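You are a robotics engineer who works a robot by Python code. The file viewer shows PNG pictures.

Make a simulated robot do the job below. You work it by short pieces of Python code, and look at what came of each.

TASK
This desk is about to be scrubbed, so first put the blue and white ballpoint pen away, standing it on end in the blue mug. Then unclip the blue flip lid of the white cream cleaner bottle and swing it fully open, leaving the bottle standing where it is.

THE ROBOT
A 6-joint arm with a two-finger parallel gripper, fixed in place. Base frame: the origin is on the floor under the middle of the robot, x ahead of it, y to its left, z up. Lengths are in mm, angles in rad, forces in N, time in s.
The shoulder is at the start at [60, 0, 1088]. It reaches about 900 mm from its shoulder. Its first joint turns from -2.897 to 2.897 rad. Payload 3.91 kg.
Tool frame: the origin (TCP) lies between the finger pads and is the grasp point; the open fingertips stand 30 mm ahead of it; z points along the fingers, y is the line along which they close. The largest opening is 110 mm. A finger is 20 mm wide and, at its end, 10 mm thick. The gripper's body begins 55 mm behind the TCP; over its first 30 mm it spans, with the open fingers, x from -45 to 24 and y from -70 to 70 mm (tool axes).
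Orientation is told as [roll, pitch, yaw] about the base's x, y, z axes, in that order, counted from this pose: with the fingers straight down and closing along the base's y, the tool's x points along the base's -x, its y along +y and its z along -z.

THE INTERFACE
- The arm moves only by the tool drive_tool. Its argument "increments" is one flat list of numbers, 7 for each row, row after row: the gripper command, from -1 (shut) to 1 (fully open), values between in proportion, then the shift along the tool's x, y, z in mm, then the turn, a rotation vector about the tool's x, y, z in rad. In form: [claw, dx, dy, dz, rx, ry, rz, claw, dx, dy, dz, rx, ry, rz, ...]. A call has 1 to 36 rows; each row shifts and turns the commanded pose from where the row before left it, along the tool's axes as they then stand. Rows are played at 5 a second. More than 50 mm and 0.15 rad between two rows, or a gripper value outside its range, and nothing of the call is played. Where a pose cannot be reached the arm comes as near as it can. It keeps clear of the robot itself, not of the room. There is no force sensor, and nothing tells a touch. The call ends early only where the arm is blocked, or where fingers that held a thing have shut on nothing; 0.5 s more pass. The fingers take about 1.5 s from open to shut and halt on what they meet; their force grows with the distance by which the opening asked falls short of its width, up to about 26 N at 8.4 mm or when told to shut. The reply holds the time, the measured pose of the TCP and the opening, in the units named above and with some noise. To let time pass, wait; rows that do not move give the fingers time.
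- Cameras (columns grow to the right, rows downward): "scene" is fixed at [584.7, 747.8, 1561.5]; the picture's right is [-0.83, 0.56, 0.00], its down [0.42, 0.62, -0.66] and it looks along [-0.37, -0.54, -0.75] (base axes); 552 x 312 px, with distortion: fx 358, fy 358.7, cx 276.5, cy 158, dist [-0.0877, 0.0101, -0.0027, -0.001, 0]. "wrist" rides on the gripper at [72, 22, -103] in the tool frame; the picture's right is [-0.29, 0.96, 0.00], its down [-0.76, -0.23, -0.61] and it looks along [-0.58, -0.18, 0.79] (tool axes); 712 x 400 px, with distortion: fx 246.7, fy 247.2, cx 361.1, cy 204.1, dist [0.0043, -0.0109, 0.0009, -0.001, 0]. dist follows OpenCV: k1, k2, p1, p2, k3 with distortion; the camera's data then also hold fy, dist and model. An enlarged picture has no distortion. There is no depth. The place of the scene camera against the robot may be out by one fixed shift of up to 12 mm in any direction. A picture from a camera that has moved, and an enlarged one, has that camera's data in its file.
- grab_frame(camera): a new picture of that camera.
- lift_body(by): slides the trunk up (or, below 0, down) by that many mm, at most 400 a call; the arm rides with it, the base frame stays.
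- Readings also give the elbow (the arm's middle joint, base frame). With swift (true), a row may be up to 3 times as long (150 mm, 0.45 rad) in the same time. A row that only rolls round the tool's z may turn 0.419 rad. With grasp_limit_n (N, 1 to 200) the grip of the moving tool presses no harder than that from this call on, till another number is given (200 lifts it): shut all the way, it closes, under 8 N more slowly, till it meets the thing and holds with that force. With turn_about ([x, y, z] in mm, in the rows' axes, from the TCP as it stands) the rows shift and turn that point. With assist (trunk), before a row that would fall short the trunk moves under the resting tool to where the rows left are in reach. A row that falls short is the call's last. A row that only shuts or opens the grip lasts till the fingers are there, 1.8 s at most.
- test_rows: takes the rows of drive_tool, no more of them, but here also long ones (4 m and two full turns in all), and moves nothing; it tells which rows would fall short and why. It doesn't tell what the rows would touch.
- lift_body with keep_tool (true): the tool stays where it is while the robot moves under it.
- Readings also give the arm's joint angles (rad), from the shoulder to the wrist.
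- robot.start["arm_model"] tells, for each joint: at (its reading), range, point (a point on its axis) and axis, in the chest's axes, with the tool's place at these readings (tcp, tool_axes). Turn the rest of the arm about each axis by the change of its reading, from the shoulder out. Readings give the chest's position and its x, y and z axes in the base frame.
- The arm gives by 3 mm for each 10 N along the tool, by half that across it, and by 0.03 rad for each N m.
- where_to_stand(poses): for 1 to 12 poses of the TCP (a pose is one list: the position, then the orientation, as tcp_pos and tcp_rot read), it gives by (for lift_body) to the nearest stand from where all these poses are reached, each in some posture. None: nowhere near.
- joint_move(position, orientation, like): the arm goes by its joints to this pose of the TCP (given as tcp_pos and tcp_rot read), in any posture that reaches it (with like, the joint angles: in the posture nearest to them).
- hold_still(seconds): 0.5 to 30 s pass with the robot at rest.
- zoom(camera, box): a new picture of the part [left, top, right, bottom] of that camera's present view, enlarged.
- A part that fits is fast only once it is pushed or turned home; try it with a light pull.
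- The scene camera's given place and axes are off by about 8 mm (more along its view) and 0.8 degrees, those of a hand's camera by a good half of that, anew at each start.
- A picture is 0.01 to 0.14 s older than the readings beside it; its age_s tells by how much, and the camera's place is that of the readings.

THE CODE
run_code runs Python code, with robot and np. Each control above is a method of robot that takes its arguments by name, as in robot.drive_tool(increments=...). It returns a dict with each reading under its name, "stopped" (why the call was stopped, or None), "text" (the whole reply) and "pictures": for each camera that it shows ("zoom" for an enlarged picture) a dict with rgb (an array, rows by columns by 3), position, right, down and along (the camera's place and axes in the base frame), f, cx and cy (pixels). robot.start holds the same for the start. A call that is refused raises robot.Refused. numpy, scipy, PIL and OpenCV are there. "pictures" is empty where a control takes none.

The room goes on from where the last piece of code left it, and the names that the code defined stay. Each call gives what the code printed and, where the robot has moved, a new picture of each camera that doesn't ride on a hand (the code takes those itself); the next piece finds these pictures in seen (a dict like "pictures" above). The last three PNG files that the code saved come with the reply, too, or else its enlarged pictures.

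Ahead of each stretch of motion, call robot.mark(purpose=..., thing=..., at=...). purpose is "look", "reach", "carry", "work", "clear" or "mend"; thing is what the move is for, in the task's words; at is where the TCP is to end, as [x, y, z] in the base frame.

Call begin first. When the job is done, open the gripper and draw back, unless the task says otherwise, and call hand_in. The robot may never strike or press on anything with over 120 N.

Request:
begin()

```text
The code runs in /workdir/runs/start0.
time: 0.0
tcp_pos: [158.2, 444.5, 1104.6]
tcp_rot: [-0.002, -0.001, -0.002]
opening: 110.0
joint angles: [-1.351, 0.464, 0.0, 1.37, 0.0, 1.307, 1.353]
elbow: [89.5, 132.6, 1426.9]
trunk travel left (down, up): [-528.0, 62.0]
chest position: [-0.1, 1.0, 1087.1]
chest axes: [[1.0, -0.0002, 0.0001], [0.0002, 1.0, -0.0014], [-0.0001, 0.0014, 1.0]]
at 0 s; pictures: scene
```

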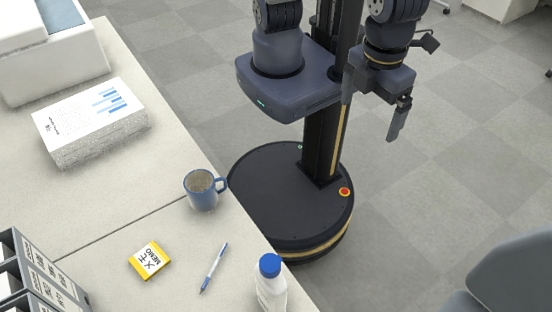

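```python
import json
s=robot.start
for k,v in s.items():
    if k!='pictures': print(k, v)
for c,p in s['pictures'].items():
    print(c,{k:v for k,v in p.items() if k!='rgb'})
from PIL import Image
def save(p,name):
    Image.fromarray(p['rgb']).save(name)
z1=robot.zoom(camera='scene',box=[160,150,320,312]); save(z1['pictures']['zoom'],'z1.png')
print({k:v for k,v in z1['pictures']['zoom'].items() if k!='rgb'}, z1['pictures']['zoom']['rgb'].shape)
z2=robot.zoom(camera='scene',box=[230,240,320,312]); save(z2['pictures']['zoom'],'z2.png')
w=robot.grab_frame(camera='wrist'); save(w['pictures']['wrist'],'w.png')
print({k:v for k,v in w['pictures']['wrist'].items() if k!='rgb'})
```

```text
stopped None
text time: 0.0
tcp_pos: [158.2, 444.5, 1104.6]
tcp_rot: [-0.002, -0.001, -0.002]
opening: 110.0
joint angles: [-1.351, 0.464, 0.0, 1.37, 0.0, 1.307, 1.353]
elbow: [89.5, 132.6, 1426.9]
trunk travel left (down, up): [-528.0, 62.0]
chest position: [-0.1, 1.0, 1087.1]
chest axes: [[1.0, -0.0002, 0.0001], [0.0002, 1.0, -0.0014], [-0.0001, 0.0014, 1.0]]
time 0.0
tcp_pos [158.2, 444.5, 1104.6]
tcp_rot [-0.002, -0.001, -0.002]
opening 110.0
joint angles [-1.351, 0.464, 0.0, 1.37, 0.0, 1.307, 1.353]
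elbow [89.5, 132.6, 1426.9]
trunk travel left (down, up) [-528.0, 62.0]
chest position [-0.1, 1.0, 1087.1]
chest axes [[1.0, -0.0002, 0.0001], [0.0002, 1.0, -0.0014], [-0.0001, 0.0014, 1.0]]
arm_model {'at': [-1.35176, 0.46356, 0.0, 1.36973, 0.0, 1.30795, 1.35193], 'range': [[-2.86234, 2.86234], [-1.46608, 2.05949], [0.0, 0.0], [0.03491, 2.6529], [-2.86234, 2.86234], [-2.00713, 2.00713], [-3.00197, 3.00197]], 'point': [[60.1, -1.3, -165.5], [60.1, -1.5, 0.2], [70.7, 46.0, 97.9], [89.6, 130.6, 339.3], [110.5, 224.5, 282.6], [158.5, 439.9, 223.6], [158.5, 440.1, 153.6]], 'axis': [[-0.0001, 0.0014, -1.0], [-0.9761, 0.2173, 0.0004], [0.0, 0.0, 0.0], [-0.9761, 0.2173, 0.0004], [0.2099, 0.943, -0.2582], [-0.9761, 0.2173, 0.0004], [0.0, 0.0018, -1.0]], 'slides': [False, False, False, False, False, False, False], 'tcp': [158.5, 440.3, 18.6], 'tool_axes': [[-1.0, 0.0002, 0.0], [0.0002, 1.0, 0.0018], [0.0, 0.0018, -1.0]]}
scene {'position': array([ 584.7,  747.8, 1561.5]), 'right': array([-0.8274,  0.5617,  0.    ]), 'down': array([ 0.4231,  0.6233, -0.6576]), 'along': array([-0.3694, -0.5441, -0.7533]), 'f': 358.0, 'cx': 276.5, 'cy': 158.0, 'fy': 358.7, 'dist': array([-0.0877,  0.0101, -0.0027, -0.001 ,  0.    ]), 'model': 'radial', 'age_s': 0.102}
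wrist {'position': array([  87.1,  466.4, 1207.7]), 'right': array([ 0.2911,  0.9566, -0.0014]), 'down': array([ 0.7599, -0.2303,  0.6078]), 'along': array([ 0.5813, -0.1781, -0.7941]), 'f': 246.7, 'cx': 361.1, 'cy': 204.1, 'fy': 247.2, 'dist': array([ 0.0043, -0.0109,  0.0009, -0.001 ,  0.    ]), 'model': 'radial', 'age_s': 0.104}
{'position': array([ 584.7,  747.8, 1561.5]), 'right': array([-0.8274,  0.5617,  0.    ]), 'down': array([ 0.4231,  0.6233, -0.6576]), 'along': array([-0.3694, -0.5441, -0.7533]), 'f': 676.7, 'cx': 347.1, 'cy': 15.1, 'age_s': 0.102} (315, 552, 3)
{'position': array([  87.1,  466.4, 1207.7]), 'right': array([ 0.2911,  0.9566, -0.0014]), 'down': array([ 0.7599, -0.2303,  0.6078]), 'along': array([ 0.5813, -0.1781, -0.7941]), 'f': 246.7, 'cx': 361.1, 'cy': 204.1, 'fy': 247.2, 'dist': array([ 0.0043, -0.0109,  0.0009, -0.001 ,  0.    ]), 'model': 'radial', 'age_s': 0.104}
at 0 s; pictures: z1.png, z2.png, w.png
```

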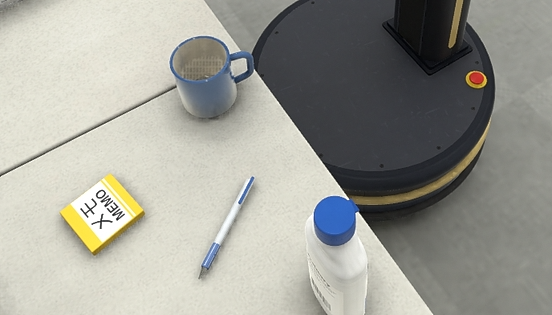

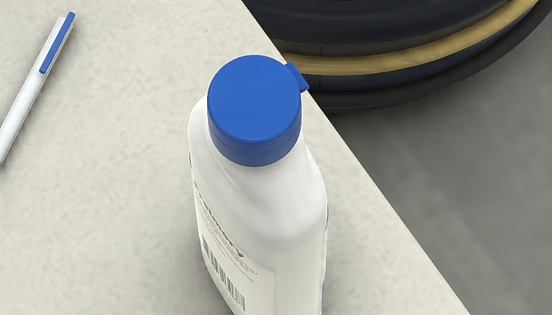

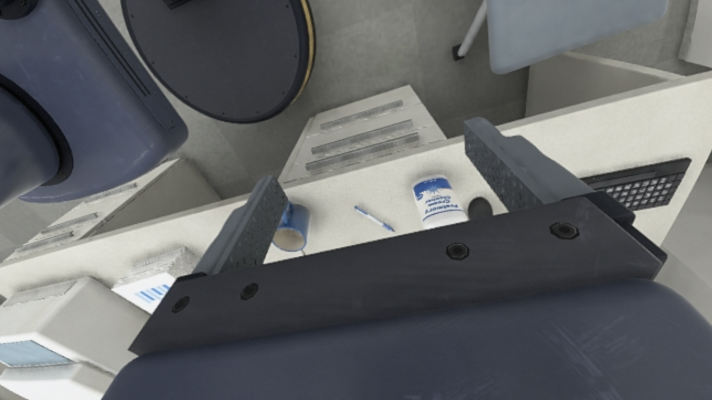

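```python
import cv2
from scipy.spatial.transform import Rotation as Rot
def zoom(cam,box,name=None,scale=1):
    p=robot.zoom(camera=cam,box=box)['pictures']['zoom']
    if name:
        im=Image.fromarray(p['rgb'])
        if scale!=1: im=im.resize((int(im.width*scale),int(im.height*scale)),Image.BICUBIC)
        im.save(name)
    return p
def ray(p,u,v):
    if 'dist' in p and p['dist'] is not None:
        K=np.array([[p['f'],0,p['cx']],[0,p.get('fy',p['f']),p['cy']],[0,0,1]])
        x,y=cv2.undistortPoints(np.array([[[u,v]]],float),K,np.array(p['dist']))[0,0]
    else:
        x=(u-p['cx'])/p['f'];y=(v-p['cy'])/p['f']
    d=np.array(p['along'])+x*np.array(p['right'])+y*np.array(p['down'])
    return np.array(p['position'],float),d/np.linalg.norm(d)
def proj(p,X):
    X=np.atleast_2d(X)-p['position']
    c=np.stack([X@p['right'],X@p['down'],X@p['along']],1)
    if 'dist' in p and p['dist'] is not None:
        K=np.array([[p['f'],0,p['cx']],[0,p.get('fy',p['f']),p['cy']],[0,0,1]])
        return cv2.projectPoints(c,np.zeros(3),np.zeros(3),K,np.array(p['dist']))[0][:,0]
    return np.stack([p['cx']+p['f']*c[:,0]/c[:,2],p['cy']+p['f']*c[:,1]/c[:,2]],1)
def tri(*rays):
    A=np.zeros((3,3));b=np.zeros(3)
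    for o,d in rays:
        M=np.eye(3)-np.outer(d,d);A+=M;b+=M@o
    X=np.linalg.solve(A,b)
    return X,[float(np.linalg.norm(np.cross(X-o,d))) for o,d in rays]
def onz(r,z):
    o,d=r;return o+d*(z-o[2])/d[2]
np.set_printoptions(precision=3,suppress=True)
wa=zoom('wrist',[340,165,490,250],'wa.png')
wb=zoom('wrist',[250,180,370,270],'wb.png')
sa=zoom('scene',[170,225,300,312],'sa.png')
for p in (wa,wb,sa): print(p['rgb'].shape,p['f'],p['cx'],p['cy'])
```

```text
(398, 712, 3) 1155.2 103.0 183.0
(398, 712, 3) 1092.6 581.7 106.5
(315, 552, 3) 1238.1 423.4 -232.5
at 0 s; pictures: wa.png, wb.png, sa.png
```

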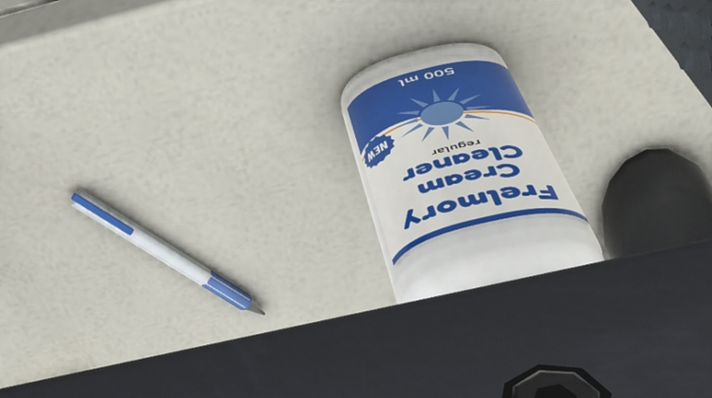

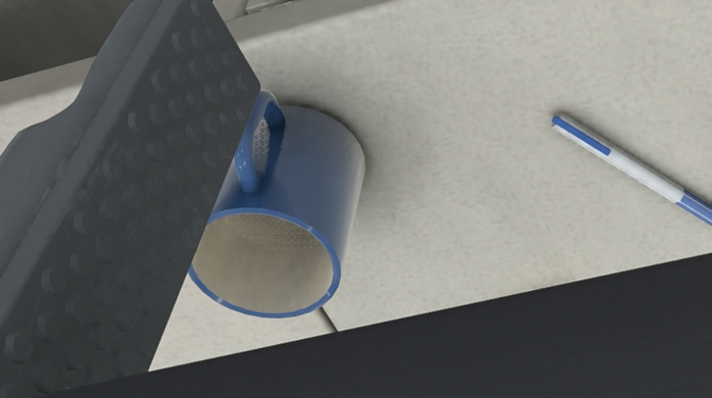

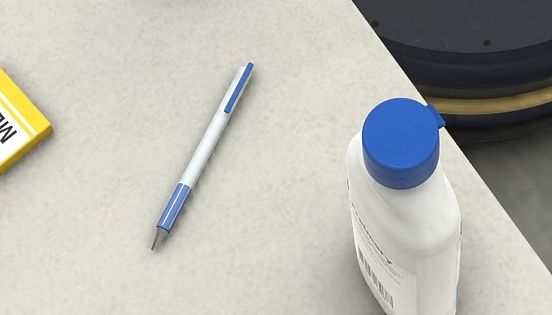

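```python
tip=tri(ray(wa,265,315),ray(sa,152,250));print('tip',tip)
end=tri(ray(wa,73,196),ray(sa,250,64));print('clipend',end)
print('clip low',tri(ray(wa,132,232),ray(sa,226,112)))
print('grip',tri(ray(wa,210,279),ray(sa,184,186)))
sm=zoom('scene',[170,160,240,220],'sm.png')
sb=zoom('scene',[245,245,295,290],'sb.png',2)
print(sm['f'],sm['rgb'].shape,sb['f'])
```

```text
tip (array([562.492, 409.63 , 729.063]), [11.25907726303446, 11.25907726303436])
clipend (array([444.228, 330.803, 733.987]), [12.11635143673135, 12.116351436731353])
clip low (array([476.419, 354.031, 734.452]), [11.873351960034677, 11.873351960034704])
grip (array([525.005, 384.98 , 731.343]), [12.630900250260964, 12.63090025026087])
1856.2 (315, 552, 3) 2427.4
at 0 s; pictures: sm.png, sb.png
```

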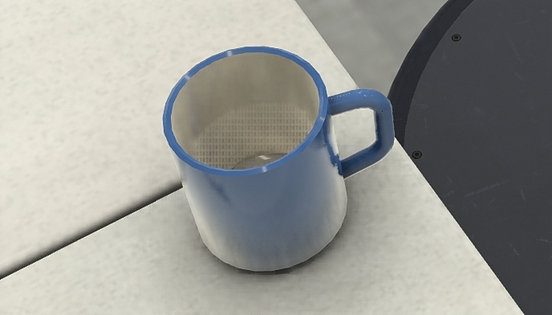

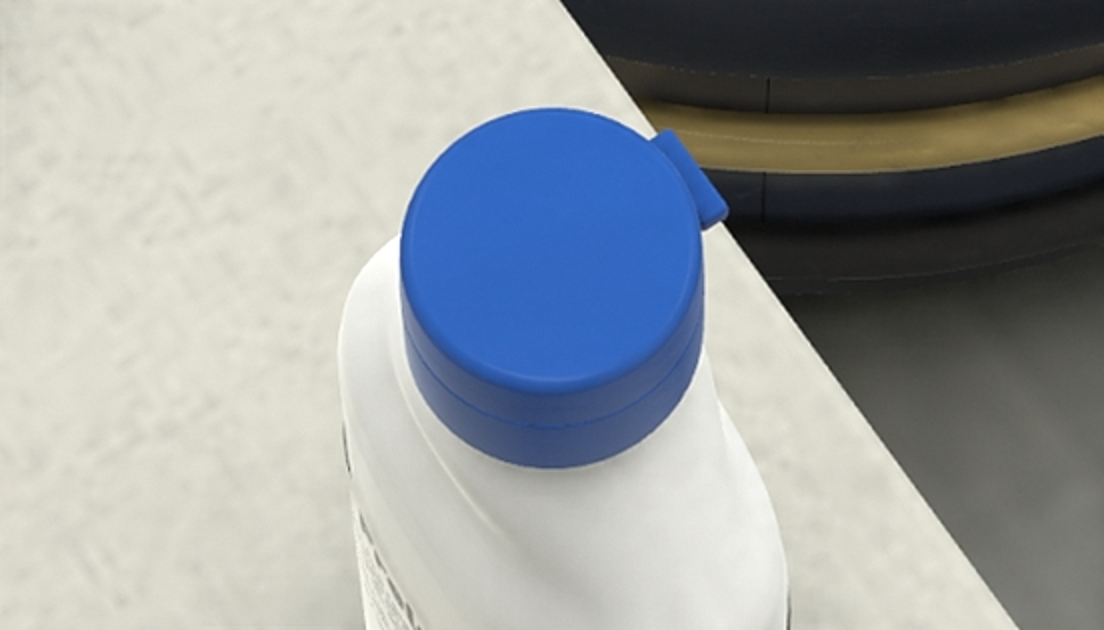

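```python
print('mug rim c',tri(ray(wb,264,262),ray(sm,246,110)))
for z in (900,920,940,960):
    c=onz(ray(sb,551/2,248/2),z); l=onz(ray(sb,400/2,248/2),z); r=onz(ray(sb,703/2,248/2),z)
    t1=onz(ray(sb,670/2,129/2),z-5);t2=onz(ray(sb,729/2,208/2),z-5)
    print(z,c,np.linalg.norm(l-r),t1,t2)
print('bottle base front',onz(ray(wa,350,80),728),onz(ray(wa,420,48),728),onz(ray(wa,495,48),728))
AM=s['arm_model']
def fk(q,chest=np.array([0,1,1087.1])):
    R=np.eye(3);t=np.zeros(3);pts=[]
    for i in range(7):
        a=np.array(AM['axis'][i],float);p=np.array(AM['point'][i])
        pts.append(R@p+t+chest)
        if np.linalg.norm(a)<.5: continue
        Ri=Rot.from_rotvec(a/np.linalg.norm(a)*(q[i]-AM['at'][i])).as_matrix()
        t=t+R@(p-Ri@p);R=R@Ri
    return R@np.array(AM['tcp'])+t+chest,R@np.array(AM['tool_axes']).T,pts
R0=np.diag([-1.,1,-1])
def Rof(rpy): return Rot.from_euler('xyz',rpy).as_matrix()@R0
def rpyof(R): return Rot.from_matrix(R@R0).as_euler('xyz')
from scipy.optimize import least_squares
def ik(p,R,q0,chest=np.array([0,1,1087.1])):
    idx=[0,1,3,4,5,6]
    def f(x):
        q=np.zeros(7);q[idx]=x
        P,RR,_=fk(q,chest)
        return np.r_[(P-p)/200,Rot.from_matrix(RR@R.T).as_rotvec()]
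    r=least_squares(f,np.array(q0)[idx]);q=np.zeros(7);q[idx]=r.x
    return q,np.linalg.norm(r.fun)
print(fk(s['joint angles'])[:2])
g=zoom('scene',[320,20,450,150],'g.png',2)
Image.fromarray(s['pictures']['scene']['rgb']).resize((1380,780),Image.BICUBIC).save('full.png')
```

```text
mug rim c (array([433.062, 176.533, 812.703]), [13.805073078646279, 13.805073078646192])
900 [424.762 489.254 900.   ] 43.57246950937262 [398.831 481.711 895.   ] [398.699 496.738 895.   ]
920 [429.598 497.071 920.   ] 42.255085699565456 [404.409 489.696 915.   ] [404.281 504.271 915.   ]
940 [434.433 504.888 940.   ] 40.93770188975819 [409.986 497.68  935.   ] [409.862 511.805 935.   ]
960 [439.269 512.705 960.   ] 39.620318079951076 [415.564 505.665 955.   ] [415.444 519.339 955.   ]
bottle base front [412.587 492.952 728.   ] [404.333 528.095 728.   ] [414.773 562.507 728.   ]
(array([ 158.861,  441.338, 1105.415]), array([[-1.   ,  0.002,  0.   ],
       [ 0.002,  1.   ,  0.002],
       [-0.   ,  0.002, -1.   ]]))
at 0 s; pictures: g.png, full.png
```

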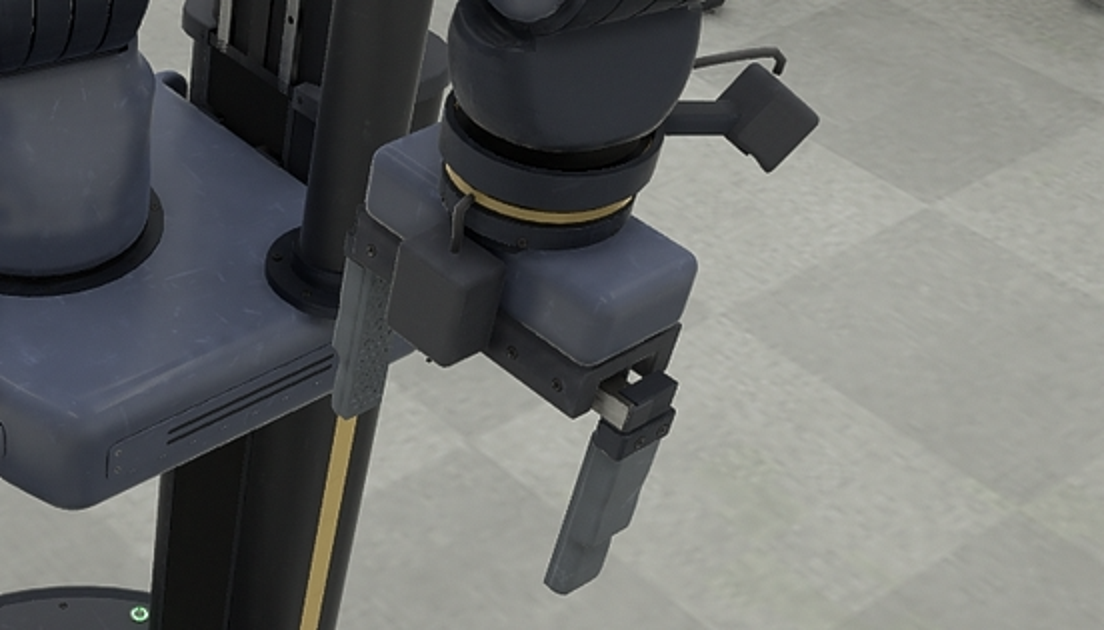

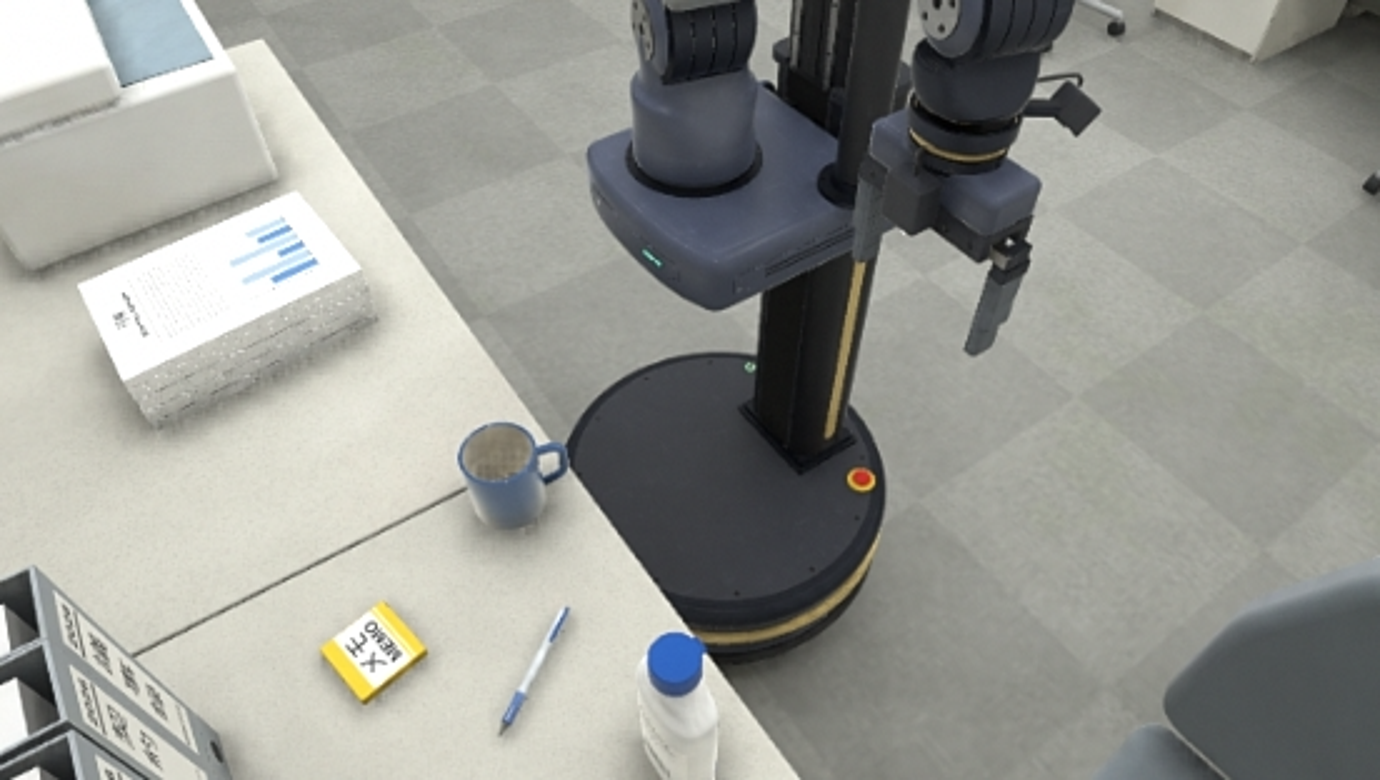

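```python
from scipy.spatial.transform import Slerp, RotationSpline
from scipy.interpolate import CubicSpline, PchipInterpolator
last=s
def cur(): return np.array(last['tcp_pos'],float),Rof(last['tcp_rot'])
def Ryl(yaw,lean,roll=0): # lean>0: fingers point toward yaw direction
    return Rot.from_euler('xyz',np.radians([roll,-lean,yaw])).as_matrix()@R0
def claw(o): return float(np.clip(o/55-1,-1,1))
def rows_from(poses,start=None):
    p,R=start if start is not None else cur();out=[]
    for P,RR,o in poses:
        out+= [claw(o)]+list(R.T@(P-p))+list(Rot.from_matrix(R.T@RR).as_rotvec());p,R=P,RR
    return [float(x) for x in out]
def path(wps,o0,step=30,ang=0.09,start=None,nmin=3):
    p,R=start if start is not None else cur()
    P=np.array([p]+[w[0] for w in wps],float);Rs=Rot.from_matrix([R]+[w[1] for w in wps]);O=[o0]+[w[2] for w in wps]
    d=[max(np.linalg.norm(P[i+1]-P[i])/step,(Rs[i].inv()*Rs[i+1]).magnitude()/ang,1e-3) for i in range(len(P)-1)]
    T=np.r_[0,np.cumsum(d)];n=max(nmin,int(np.ceil(T[-1]))+2)
    v=np.minimum(1,np.minimum(np.arange(1,n+1),np.arange(n,0,-1))/3.);t=np.minimum(np.cumsum(v)/v.sum()*T[-1],T[-1])
    cs=PchipInterpolator(T,P);sl=Slerp(T,Rs)
    return [(cs(x),sl(x).as_matrix(),float(np.interp(x,T,O))) for x in t]
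def drive(poses,start=None,**k):
    global last
    last=robot.drive_tool(increments=rows_from(poses,start),**k)
    print({k:last[k] for k in ('time','tcp_pos','tcp_rot','opening','joint angles','stopped')})
    return last
def wcam(p,R):
    w0=w['pictures']['wrist'];Rs=Rof(s['tcp_rot']);M=R@Rs.T
    c=dict(w0);c['position']=p+M@(w0['position']-np.array(s['tcp_pos']))
    for k in ('right','down','along'): c[k]=M@w0[k]
    return c
p0,Rs0=cur()
for sy in (-1,1):
    print('finger',2*proj(g,[p0+Rs0@np.array([x,sy*y,30]) for x,y in ((-10,55),(-10,65),(10,65),(10,55))]))
q=s['joint angles']
for name,p,R in [('a',[300,410,1020],Ryl(20,14)),('b',[340,390,970],Ryl(28,20)),('b2',[370,370,930],Ryl(34,20)),('c',[440,328,830],Ryl(34,20)),('g',[465,345,757],Ryl(34,20)),('pl',[440,180,960],Ryl(34,-50)),('pl',[430,175,865],Ryl(34,-50)),('pl',[440,180,960],Ryl(60,-50))]:
    q,e=ik(np.array(p),R,q);c=wcam(np.array(p),R)
    print(name,q,round(e,4),proj(c,[[430,515,940],[500,370,730],[433,177,815]]).ravel())
```

```text
finger [[364.856 479.178]
 [349.277 466.017]
 [384.227 448.622]
 [399.909 461.517]]
finger [[553.258 638.335]
 [572.103 654.255]
 [608.305 632.879]
 [589.373 617.312]]
a [-1.115  0.547  0.     1.553 -0.221  0.877  0.893] 0.0 [438.705 217.571 321.942 150.309 174.445 149.711]
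b [-1.024  0.607  0.     1.671 -0.323  0.585  0.78 ] 0.0 [461.547 230.372 311.521 130.131 112.089 113.717]
b2 [-0.921  0.688  0.     1.699 -0.265  0.437  0.55 ] 0.0 [498.924 263.442 317.055 132.209  72.277  92.874]
c [-0.732  0.953  0.     1.628 -0.222  0.221  0.347] 0.0 [716.885 391.612 372.407 153.235 -25.269 112.506]
g [-0.723  1.171  0.     1.457 -0.265  0.174  0.383] 0.0 [-2784.601 -2197.209   375.047   197.884 83347.1   -6357.271]
pl [-0.484  1.064  0.     1.047 -0.089  1.899 -0.098] 0.0 [-17928.914  -6068.11     530.016    341.788    390.604    219.768]
pl [-0.485  1.222  0.     1.067 -0.085  1.723 -0.082] 0.0 [73867.402 25359.473   581.904   395.566   377.558   217.598]
pl [-0.604  1.02   0.     1.14  -0.344  1.791 -0.373] 0.0 [-24054.845 -24858.65     468.402    386.112    393.718    220.375]
at 0 s; pictures: none, as the robot has not moved
```

```python
robot.mark(purpose='reach',thing='blue and white ballpoint pen',at=[465,345,757])
drive(path([([315,400,1000],Ryl(24,20),110)],110,step=35))
w1=robot.grab_frame(camera='wrist')['pictures']['wrist'];save(w1,'w1.png');st1=last
u,v=proj(w1,[430,515,930])[0];print(u,v)
c1=zoom('wrist',[u-60,v-34,u+60,v+34],'c1.png',2)
u,v=proj(w1,[500,370,730])[0]
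p1=zoom('wrist',[u-80,v-45,u+80,v+45],'p1.png',2)
```

```text
{'time': 2.6, 'tcp_pos': [315.4, 399.4, 999.5], 'tcp_rot': [0.005, -0.349, 0.421], 'opening': 110.0, 'joint angles': [-1.091, 0.541, 0.0, 1.663, -0.337, 0.682, 0.904], 'stopped': None}
440.70650579496856 207.66754479959164
at 3 s; pictures: scene, w1.png, c1.png, p1.png
```

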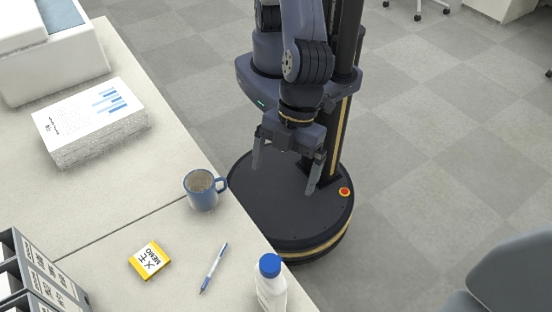

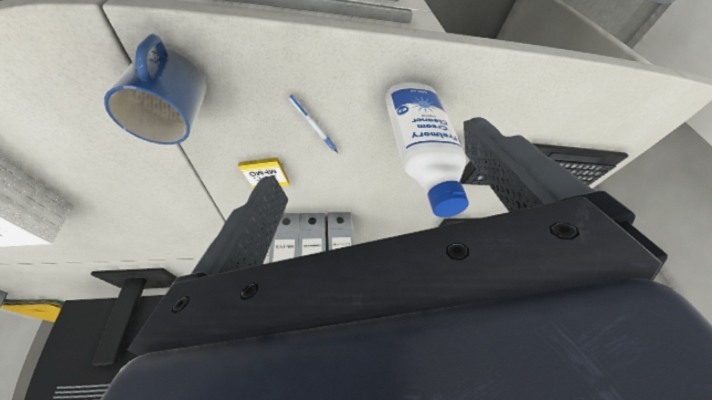

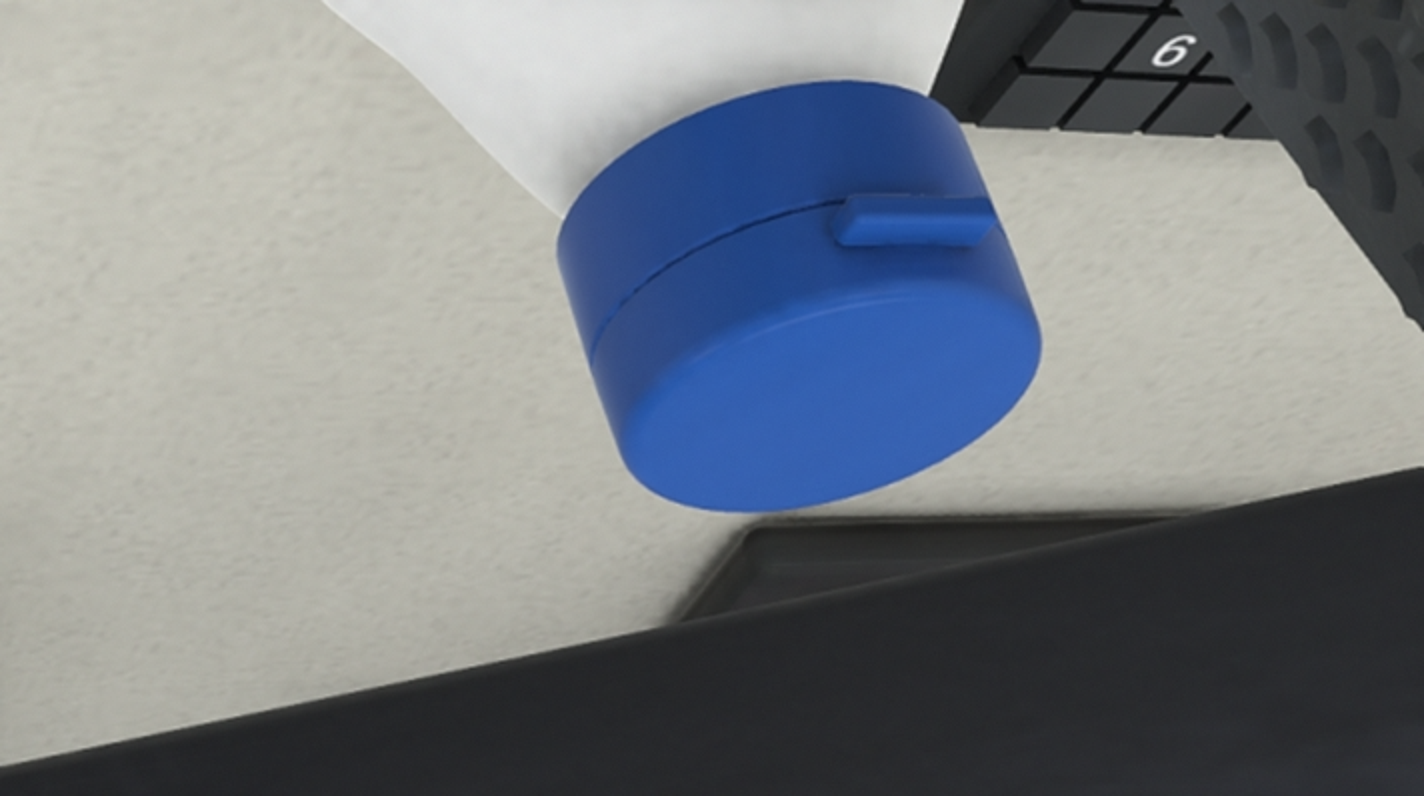

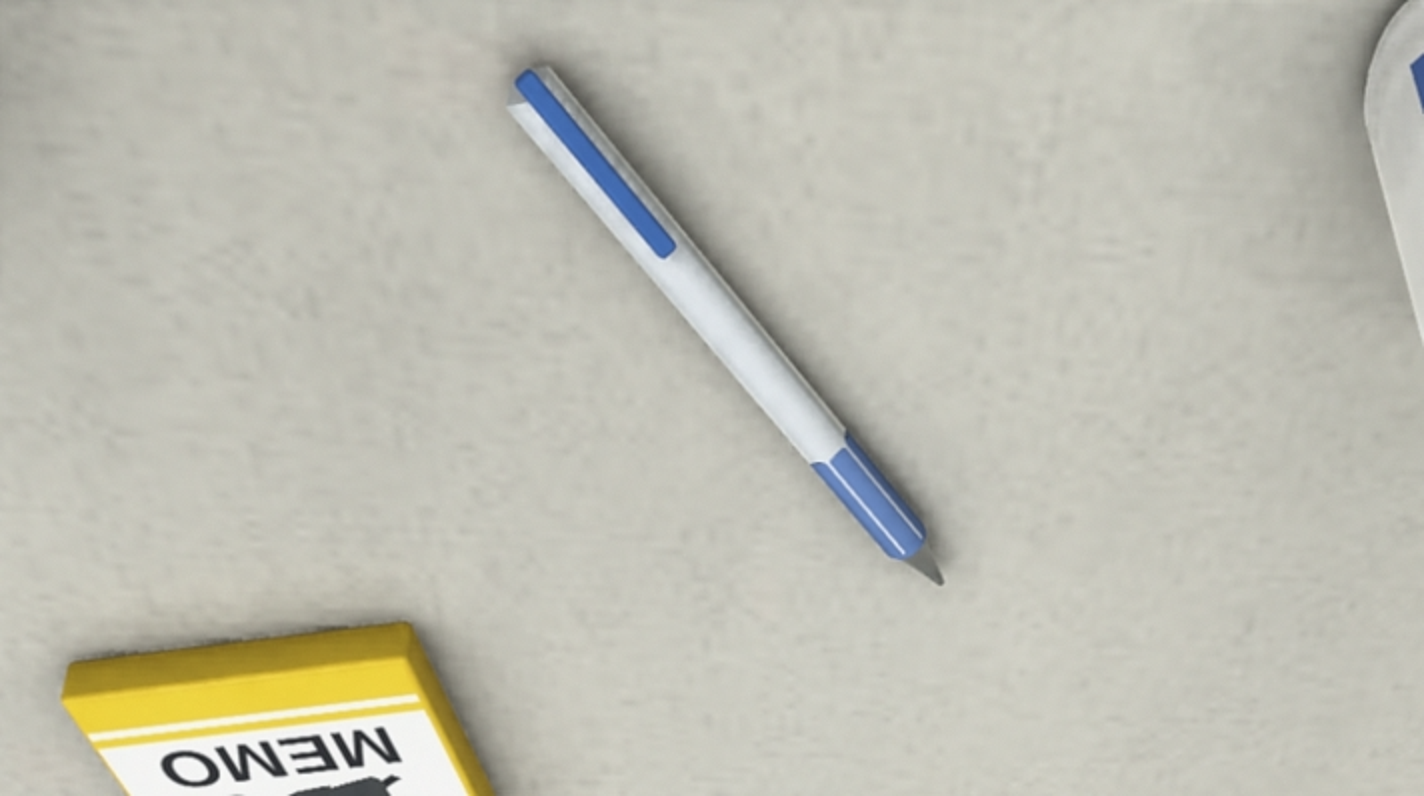

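```python
m1=zoom('wrist',[80,25,230,155],'m1.png',2)
g1=zoom('scene',[240,140,340,200],'g1.png',2)
f1=zoom('wrist',[230,100,530,230],'f1.png',2)
print(tri(ray(wa,265,315),ray(p1,942/2,584/2)))
print(tri(ray(wa,132,232),ray(p1,669/2,254/2)))
```

```text
(array([562.573, 419.132, 717.959]), [2.524034392342321, 2.524034392342249])
(array([473.035, 363.49 , 726.649]), [2.230539918234295, 2.2305399182344035])
at 3 s; pictures: m1.png, g1.png, f1.png
```

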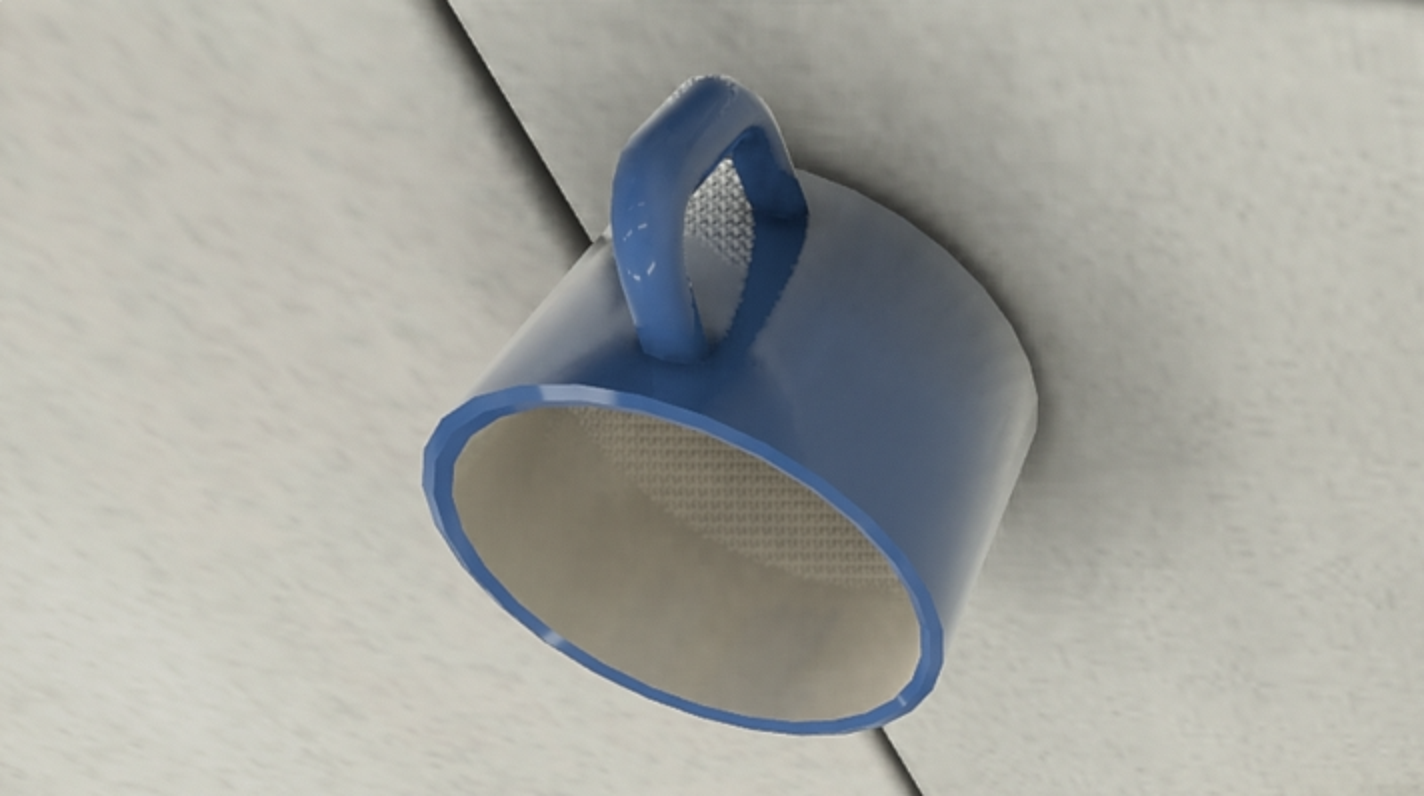

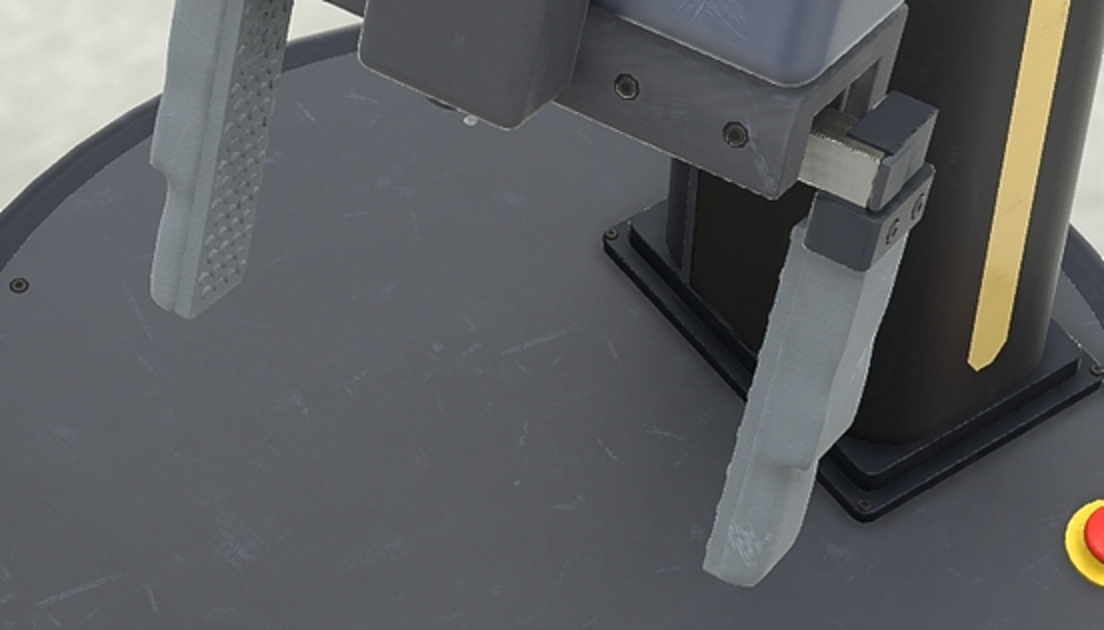

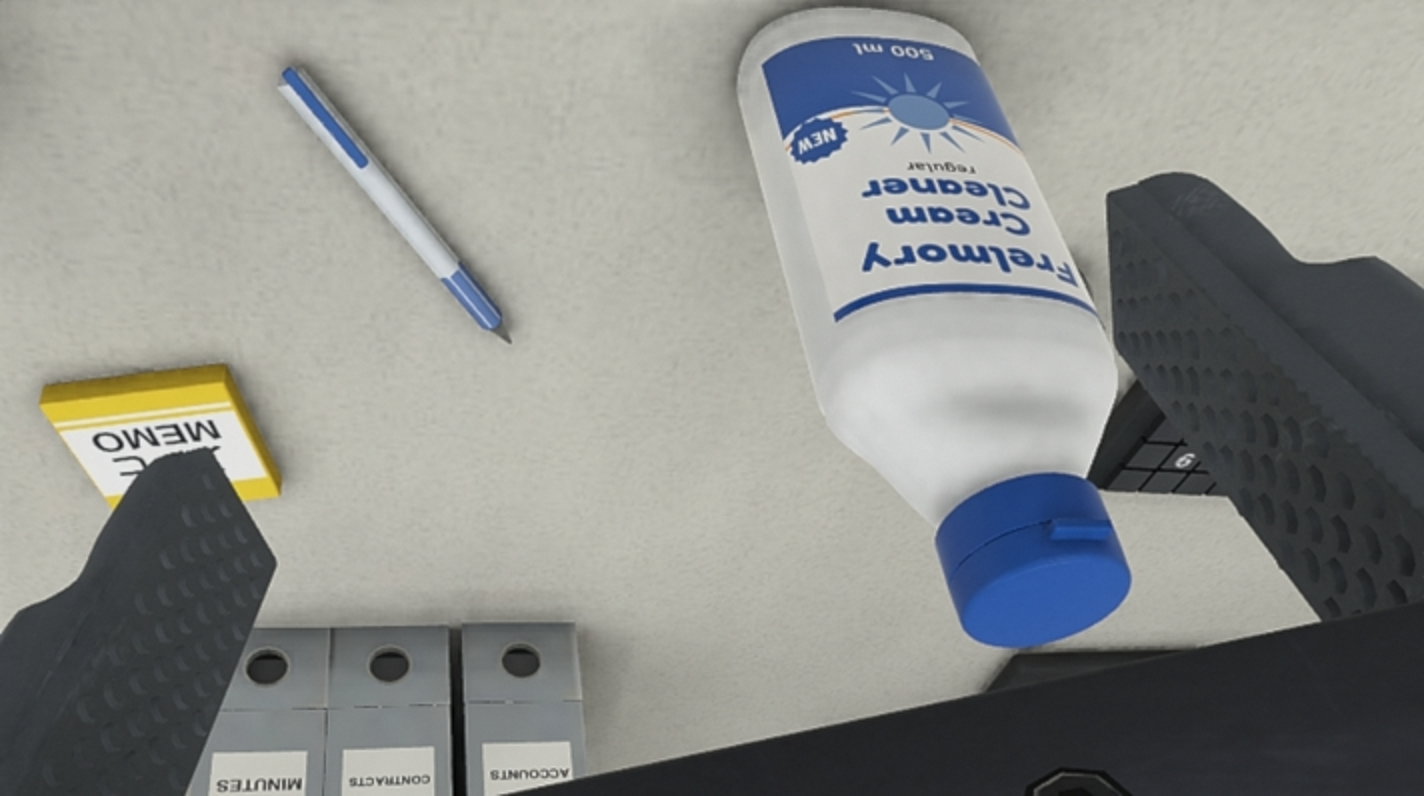

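```python
def fix(p,e):
    B=np.stack([p['right'],p['down'],p['along']],1)
    U,_,Vt=np.linalg.svd(B);B=U@Vt
    B2=B@Rot.from_rotvec(e[3:6]).as_matrix()
    c={k:v for k,v in p.items()};c['position']=p['position']+B@e[:3];c['right'],c['down'],c['along']=B2.T
    return c
def iswrist(p): return abs(p['position'][2]-1561.5)>1
def px(U,V,sc): return np.array([(U+.5)/sc-.5,(V+.5)/sc-.5])
z1p=z1['pictures']['zoom']
toolobs=[(f1,st1,(10,-55,30),px(213,449,2)),(f1,st1,(-10,-55,30),px(276,565,2)),(f1,st1,(10,55,30),px(1107,193,2)),(f1,st1,(-10,55,30),px(1115,345,2)),
(g1,st1,(-10,-55,30),px(190,319,2)),(g1,st1,(10,-55,30),px(243,279,2)),(g1,st1,(-10,55,30),px(704,568,2)),
(g,s,(-10,-55,30),px(348,418,2)),(g,s,(-10,55,30),px(545,582,2))]
obs={'tip':[(wa,px(265,315,1)),(sa,px(152,250,1)),(p1,px(942,584,2))],
'cliplo':[(wa,px(132,232,1)),(sa,px(226,112,1)),(p1,px(670,254,2))],
'cliphi':[(wa,px(73,196,1)),(sa,px(251,63,1)),(p1,px(522,78,2))],
'tabR':[(sb,px(670,129,2)),(c1,px(845,238,2))],
'tabL':[(sb,px(729,208,2)),(c1,px(992,238,2))],
'sun':[(wa,px(441,114,1)),(f1,px(918,112,2))],
'memo1':[(z1p,px(110,174,1)),(p1,px(63,697,2))],
'memo2':[(z1p,px(144,210,1)),(p1,px(406,657,2))],
}
def bundle(verbose=True):
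    global EW,ES,PT
    names=list(obs);X0=[tri(*[ray(p,*uv) for p,uv in obs[n]])[0] for n in names]
    def f(x,show=False):
        ew,es=x[:6],x[6:12];r=[ew[:3]/2.7,ew[3:]/0.005,es[:3]/9,es[3:]/0.009]
        for p,st,t,uv in toolobs:
            c=fix(p,ew if iswrist(p) else es);X=np.array(st['tcp_pos'])+Rof(st['tcp_rot'])@np.array(t)
            e=(proj(c,X)[0]-uv)/p['f']*((X-c['position'])@c['along']);r.append(e/0.6)
            if show: print('tool',t,iswrist(p),e)
        for i,n in enumerate(names):
            X=x[12+3*i:15+3*i];es_=[]
            for p,uv in obs[n]:
                c=fix(p,ew if iswrist(p) else es);d=(X-c['position'])@c['along']
                e=(proj(c,X)[0]-uv)/p['f']*d;r.append(e/((0.25+0.0012*d) if iswrist(p) else 0.7));es_.append(np.round(e,1))
            if show: print(n,X,*es_)
        return np.concatenate(r)
    r=least_squares(f,np.r_[np.zeros(12),np.ravel(X0)],x_scale='jac')
    f(r.x,verbose);EW,ES=r.x[:6],r.x[6:12];PT={n:r.x[12+3*i:15+3*i] for i,n in enumerate(names)}
    sd=np.sqrt(np.diag(np.linalg.inv(r.jac.T@r.jac)))
    print('EW',EW,'ES',ES,'cost',r.cost,'sd',sd[12:18])
bundle()
def C(p): return fix(p,EW if iswrist(p) else ES)
```

```text
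tool (10, -55, 30) True [-0.595 -0.58 ]
tool (-10, -55, 30) True [0.652 0.208]
tool (10, 55, 30) True [-0.268 -0.076]
tool (-10, 55, 30) True [-0.227  0.863]
tool (-10, -55, 30) False [0.157 0.511]
tool (10, -55, 30) False [ 0.48  -0.056]
tool (-10, 55, 30) False [-0.445 -0.281]
tool (-10, -55, 30) False [0.196 0.579]
tool (-10, 55, 30) False [ 0.057 -0.516]
tip [556.99  414.507 723.986] [-0.2 -0.5] [0.3 0.2] [-0.3  0.5]
cliplo [472.839 360.275 728.721] [ 0.3 -0.1] [-0.1 -0.1] [ 0.  -0.1]
cliphi [440.418 337.59  728.553] [ 0.3 -0.3] [-0.3 -0.3] [ 0.2 -0.1]
tabR [408.506 512.326 929.583] [-0.4 -0.1] [ 0.2 -0.1]
tabL [408.322 526.163 929.8  ] [-0.1 -0. ] [ 0. -0.]
sun [407.768 520.16  777.626] [-0.2 -0.4] [0.  0.3]
memo1 [591.057 230.064 730.328] [0. 0.] [-0.  0.]
memo2 [575.006 301.974 731.634] [0.1 0.1] [-0.1  0.1]
EW [-3.348  3.593  6.33   0.005 -0.002 -0.   ] ES [ 6.92  12.789 27.798 -0.011  0.007  0.008] cost 18.853755110723306 sd [1.574 0.951 2.227 1.388 0.953 2.245]
at 3 s; pictures: none, as the robot has not moved
```

```python
e=PT['tip']-PT['cliphi'];e[2]=0;e/=np.linalg.norm(e);yaw=np.degrees(np.arctan2(e[1],e[0]))
Rg=Ryl(yaw,18)
gp=PT['cliphi']+e*30;gp[2]=724
tcp_g=gp-Rg[:,2]*30
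pre=tcp_g-Rg[:,2]*50
print(yaw,tcp_g,pre)
robot.mark(purpose='reach',thing='blue and white ballpoint pen',at=[float(x) for x in tcp_g])
drive(path([(pre-Rg[:,2]*60+[-12,5,0],Rg,60),(pre,Rg,45)],110,step=35))
w2=robot.grab_frame(camera='wrist')['pictures']['wrist'];save(w2,'w2.png');st2=last
u,v=proj(w2,[490,370,724])[0]
p2=zoom('wrist',[u-130,v-73,u+130,v+73],'p2.png',2)
g2=zoom('scene',[180,205,290,295],'g2.png',2)
```

```text
33.41769394117631 [457.721 349.007 752.532] [444.824 340.497 800.085]
{'time': 6.0, 'tcp_pos': [443.0, 338.0, 802.0], 'tcp_rot': [0.003, -0.315, 0.578], 'opening': 43.9, 'joint angles': [-0.742, 1.035, 0.0, 1.557, -0.197, 0.243, 0.346], 'stopped': None}
at 6 s; pictures: scene, w2.png, p2.png, g2.png
```

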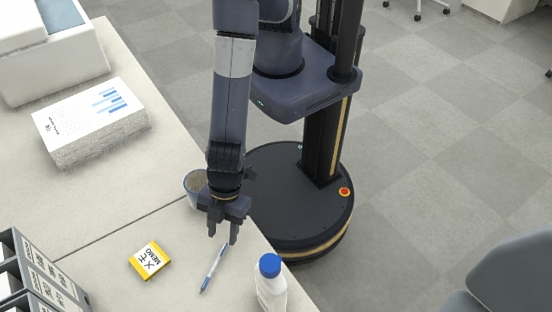

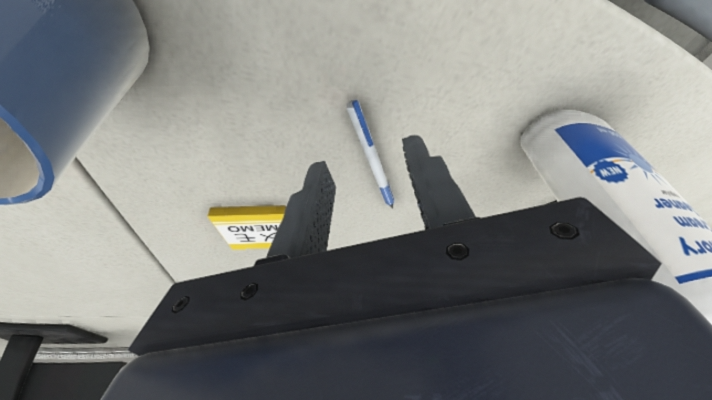

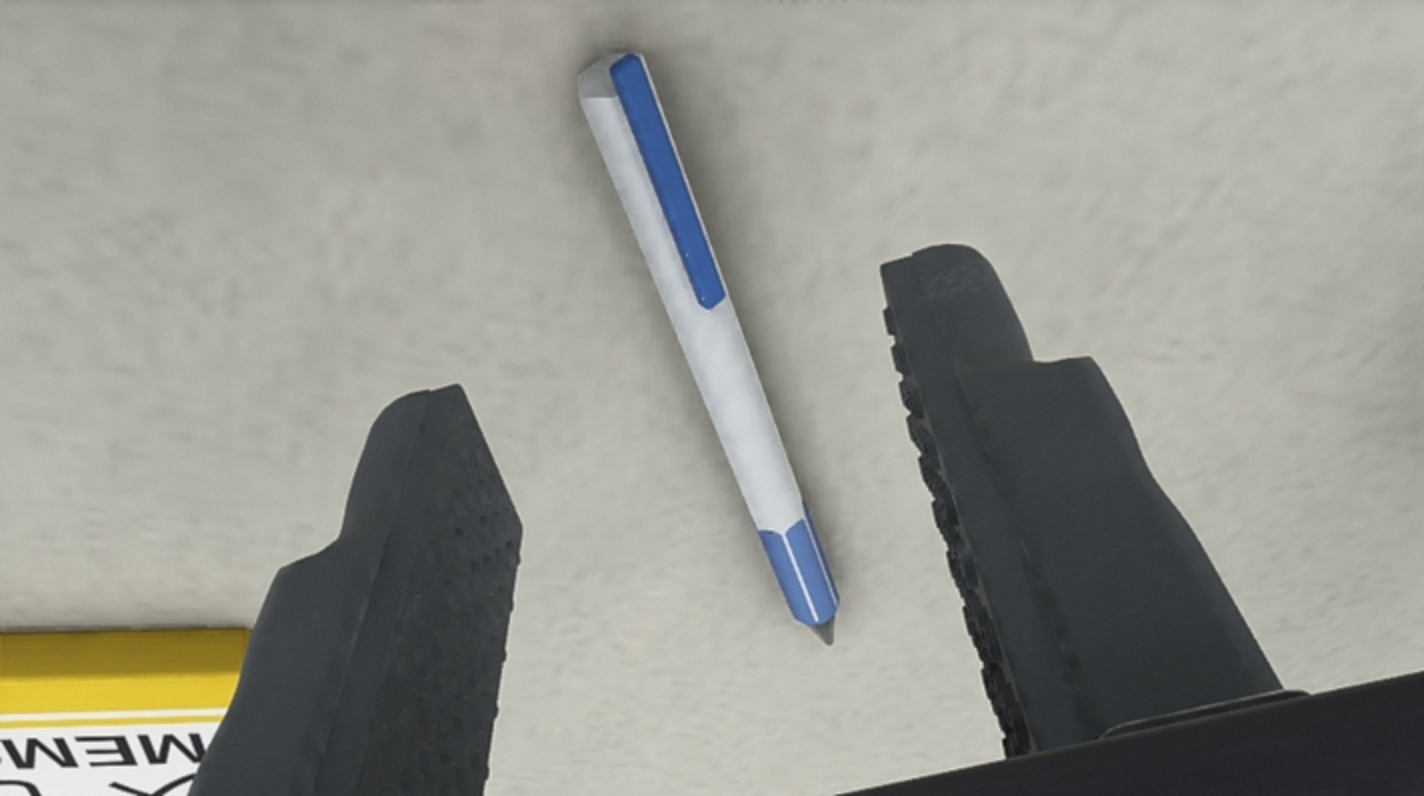

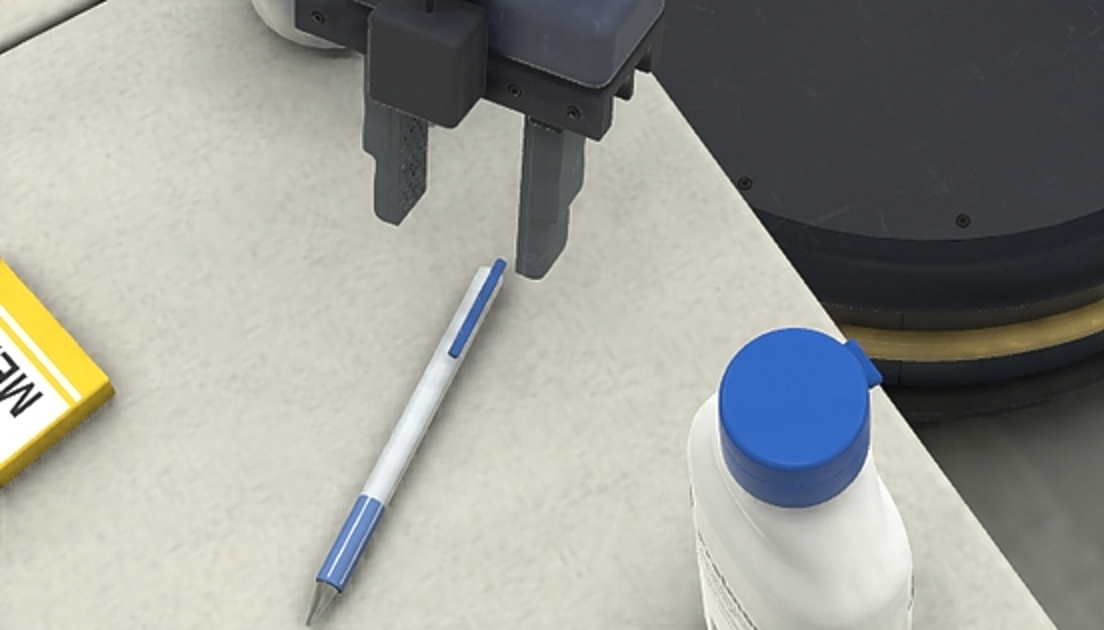

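```python
r=robot.grab_frame(camera='wrist');print(r['text']);print(r.keys())
print(w2['position'],p2['position'],wcam(*cur())['position'],w2['along'],wcam(*cur())['along'])
h=43.9/2
toolobs+=[(p2,st2,(10,-h,30),px(460,384,2)),(p2,st2,(-10,-h,30),px(523,527,2)),(p2,st2,(10,h,30),px(880,265,2)),
(g2,st2,(-10,-h,30),px(398,225,2)),(g2,st2,(10,-h,30),px(425,191,2)),(g2,st2,(-10,h,30),px(516,272,2))]
obs['tip'].append((p2,px(831,645,2)));obs['cliplo'].append((p2,px(716,303,2)));obs['cliphi'].append((p2,px(630,62,2)))
obs['gripv']=[(p2,px(785,535,2)),(p1,px(833,457,2))]
bundle()
def bluemask(p):
    a=p['rgb'].astype(int);return ((a[...,2]-a[...,0])>35).astype(np.uint8)
def fitcircle(data,x0):
    def f(x):
        return np.array([np.linalg.norm(onz(ray(C(p),*uv),x[2])[:2]-x[:2])-x[3] for p,pts in data for uv in pts])
    r=least_squares(f,x0);return r.x,np.std(r.fun)
mugd=[(m1,[px(*a,2) for a in [(422,470),(445,415),(540,384),(680,406),(800,462),(900,555),(944,650),(920,705),(830,736),(700,718),(550,648),(460,560)]]),
(sm,[px(*a,1) for a in [(163,120),(185,73),(245,46),(300,58),(328,100),(305,148),(245,176),(190,163)]])]
print(fitcircle(mugd,[433,180,812,40]))
```

```text
taken
dict_keys(['stopped', 'text', 'taken', 'pictures'])
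[347.3 302.3 876.7] [347.3 302.3 876.7] [348.022 301.406 878.187] [ 0.764  0.292 -0.575] [ 0.764  0.292 -0.576]
tool (10, -55, 30) True [-0.299 -0.431]
tool (-10, -55, 30) True [0.95  0.362]
tool (10, 55, 30) True [0.136 0.135]
tool (-10, 55, 30) True [0.175 1.099]
tool (-10, -55, 30) False [0.204 0.751]
tool (10, -55, 30) False [0.524 0.237]
tool (-10, 55, 30) False [-0.276 -0.21 ]
tool (-10, -55, 30) False [0.179 0.609]
tool (-10, 55, 30) False [ 0.177 -0.792]
tool (10, -21.95, 30) True [-0.042 -0.837]
tool (-10, -21.95, 30) True [0.215 0.088]
tool (10, 21.95, 30) True [-1.201 -0.275]
tool (-10, -21.95, 30) False [-0.053  0.545]
tool (10, -21.95, 30) False [ 0.585 -0.496]
tool (-10, 21.95, 30) False [-1.324 -0.555]
tip [556.128 413.847 724.68 ] [-0.2 -0.4] [0.5 0.2] [-0.1  0.3] [-0.2  0.2]
cliplo [472.225 359.515 729.313] [ 0.2 -0. ] [-0.1 -0.1] [-0.1 -0.3] [0.  0.1]
cliphi [439.561 337.096 729.414] [ 0.3 -0.4] [ 0.  -0.2] [ 0.2 -0.5] [-0.2  0.2]
tabR [408.495 511.88  929.286] [-0.4 -0.1] [ 0.2 -0.1]
tabL [408.328 525.715 929.477] [-0.1 -0. ] [ 0. -0.]
sun [407.853 519.473 777.289] [-0.1 -0.3] [0.  0.2]
memo1 [590.144 229.667 731.528] [0.1 0.1] [-0.1  0.1]
memo2 [574.189 301.415 732.65 ] [0.1 0.1] [-0.1  0.1]
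gripv [519.906 389.36  728.097] [ 0.2 -0.4] [-0.3  0.9]
EW [-3.476  3.294  6.44   0.005 -0.003 -0.001] ES [ 6.524 15.524 28.14  -0.007  0.008  0.008] cost 29.63274994286727 sd [0.645 0.512 0.77  0.58  0.429 0.813]
(array([426.585, 189.166, 811.976,  39.352]), np.float64(0.4592517468651534))
at 6 s; pictures: none, as the robot has not moved
```

```python
endc=onz(ray(C(p2),*px(608,75,2)),724.7);print(endc)
print('width',onz(ray(C(p2),*px(757,533,2)),724.7),onz(ray(C(p2),*px(807,503,2)),724.7))
print('memo bottom',tri(ray(C(p1),*px(410,623,2)),(PT['memo2'],np.array([0,0,1.]))),tri(ray(C(p1),*px(70,662,2)),(PT['memo1'],np.array([0,0,1.]))))
a_=np.arctan2(0.2915,0.9566);b_=np.arccos(0.7941)
Bt=np.array([[-np.sin(a_),np.cos(a_),0],[-np.cos(a_)*np.cos(b_),-np.sin(a_)*np.cos(b_),-np.sin(b_)],[-np.cos(a_)*np.sin(b_),-np.sin(a_)*np.sin(b_),np.cos(b_)]]).T
def tcp_from_cam(p):
    B=np.stack([p['right'],p['down'],p['along']],1);R=Rot.from_matrix(B@Bt.T).as_matrix()
    return p['position']-R@np.array([72,22,-103.]),R
for p,st in ((w['pictures']['wrist'],s),(w1,st1),(w2,st2)):
    P,R=tcp_from_cam(p);print(P,rpyof(R),st['tcp_pos'],st['tcp_rot'],st['chest position'],fk(st['joint angles'],np.array(st['chest position']))[0])
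```

```text
[444.305 336.195 724.7  ]
width [524.797 386.154 724.7  ] [515.253 392.001 724.7  ]
memo bottom (array([574.2  , 301.468, 722.565]), [0.05443405389933043, 0.054434053899226224]) (array([590.116, 229.596, 721.381]), [0.07595422371954691, 0.07595422371956521])
[ 159.075  444.284 1104.708] [-0.001  0.     0.   ] [158.2, 444.5, 1104.6] [-0.002, -0.001, -0.002] [-0.1, 1.0, 1087.1] [ 158.761  441.338 1105.415]
[315.899 399.771 997.747] [ 0.004 -0.349  0.423] [315.4, 399.4, 999.5] [0.005, -0.349, 0.421] [0.2, 1.0, 1087.1] [315.637 397.652 999.794]
[443.194 339.209 801.076] [ 0.001 -0.315  0.582] [443.0, 338.0, 802.0] [0.003, -0.315, 0.578] [1.5, 1.2, 1087.9] [444.281 337.753 803.062]
at 6 s; pictures: none, as the robot has not moved
```

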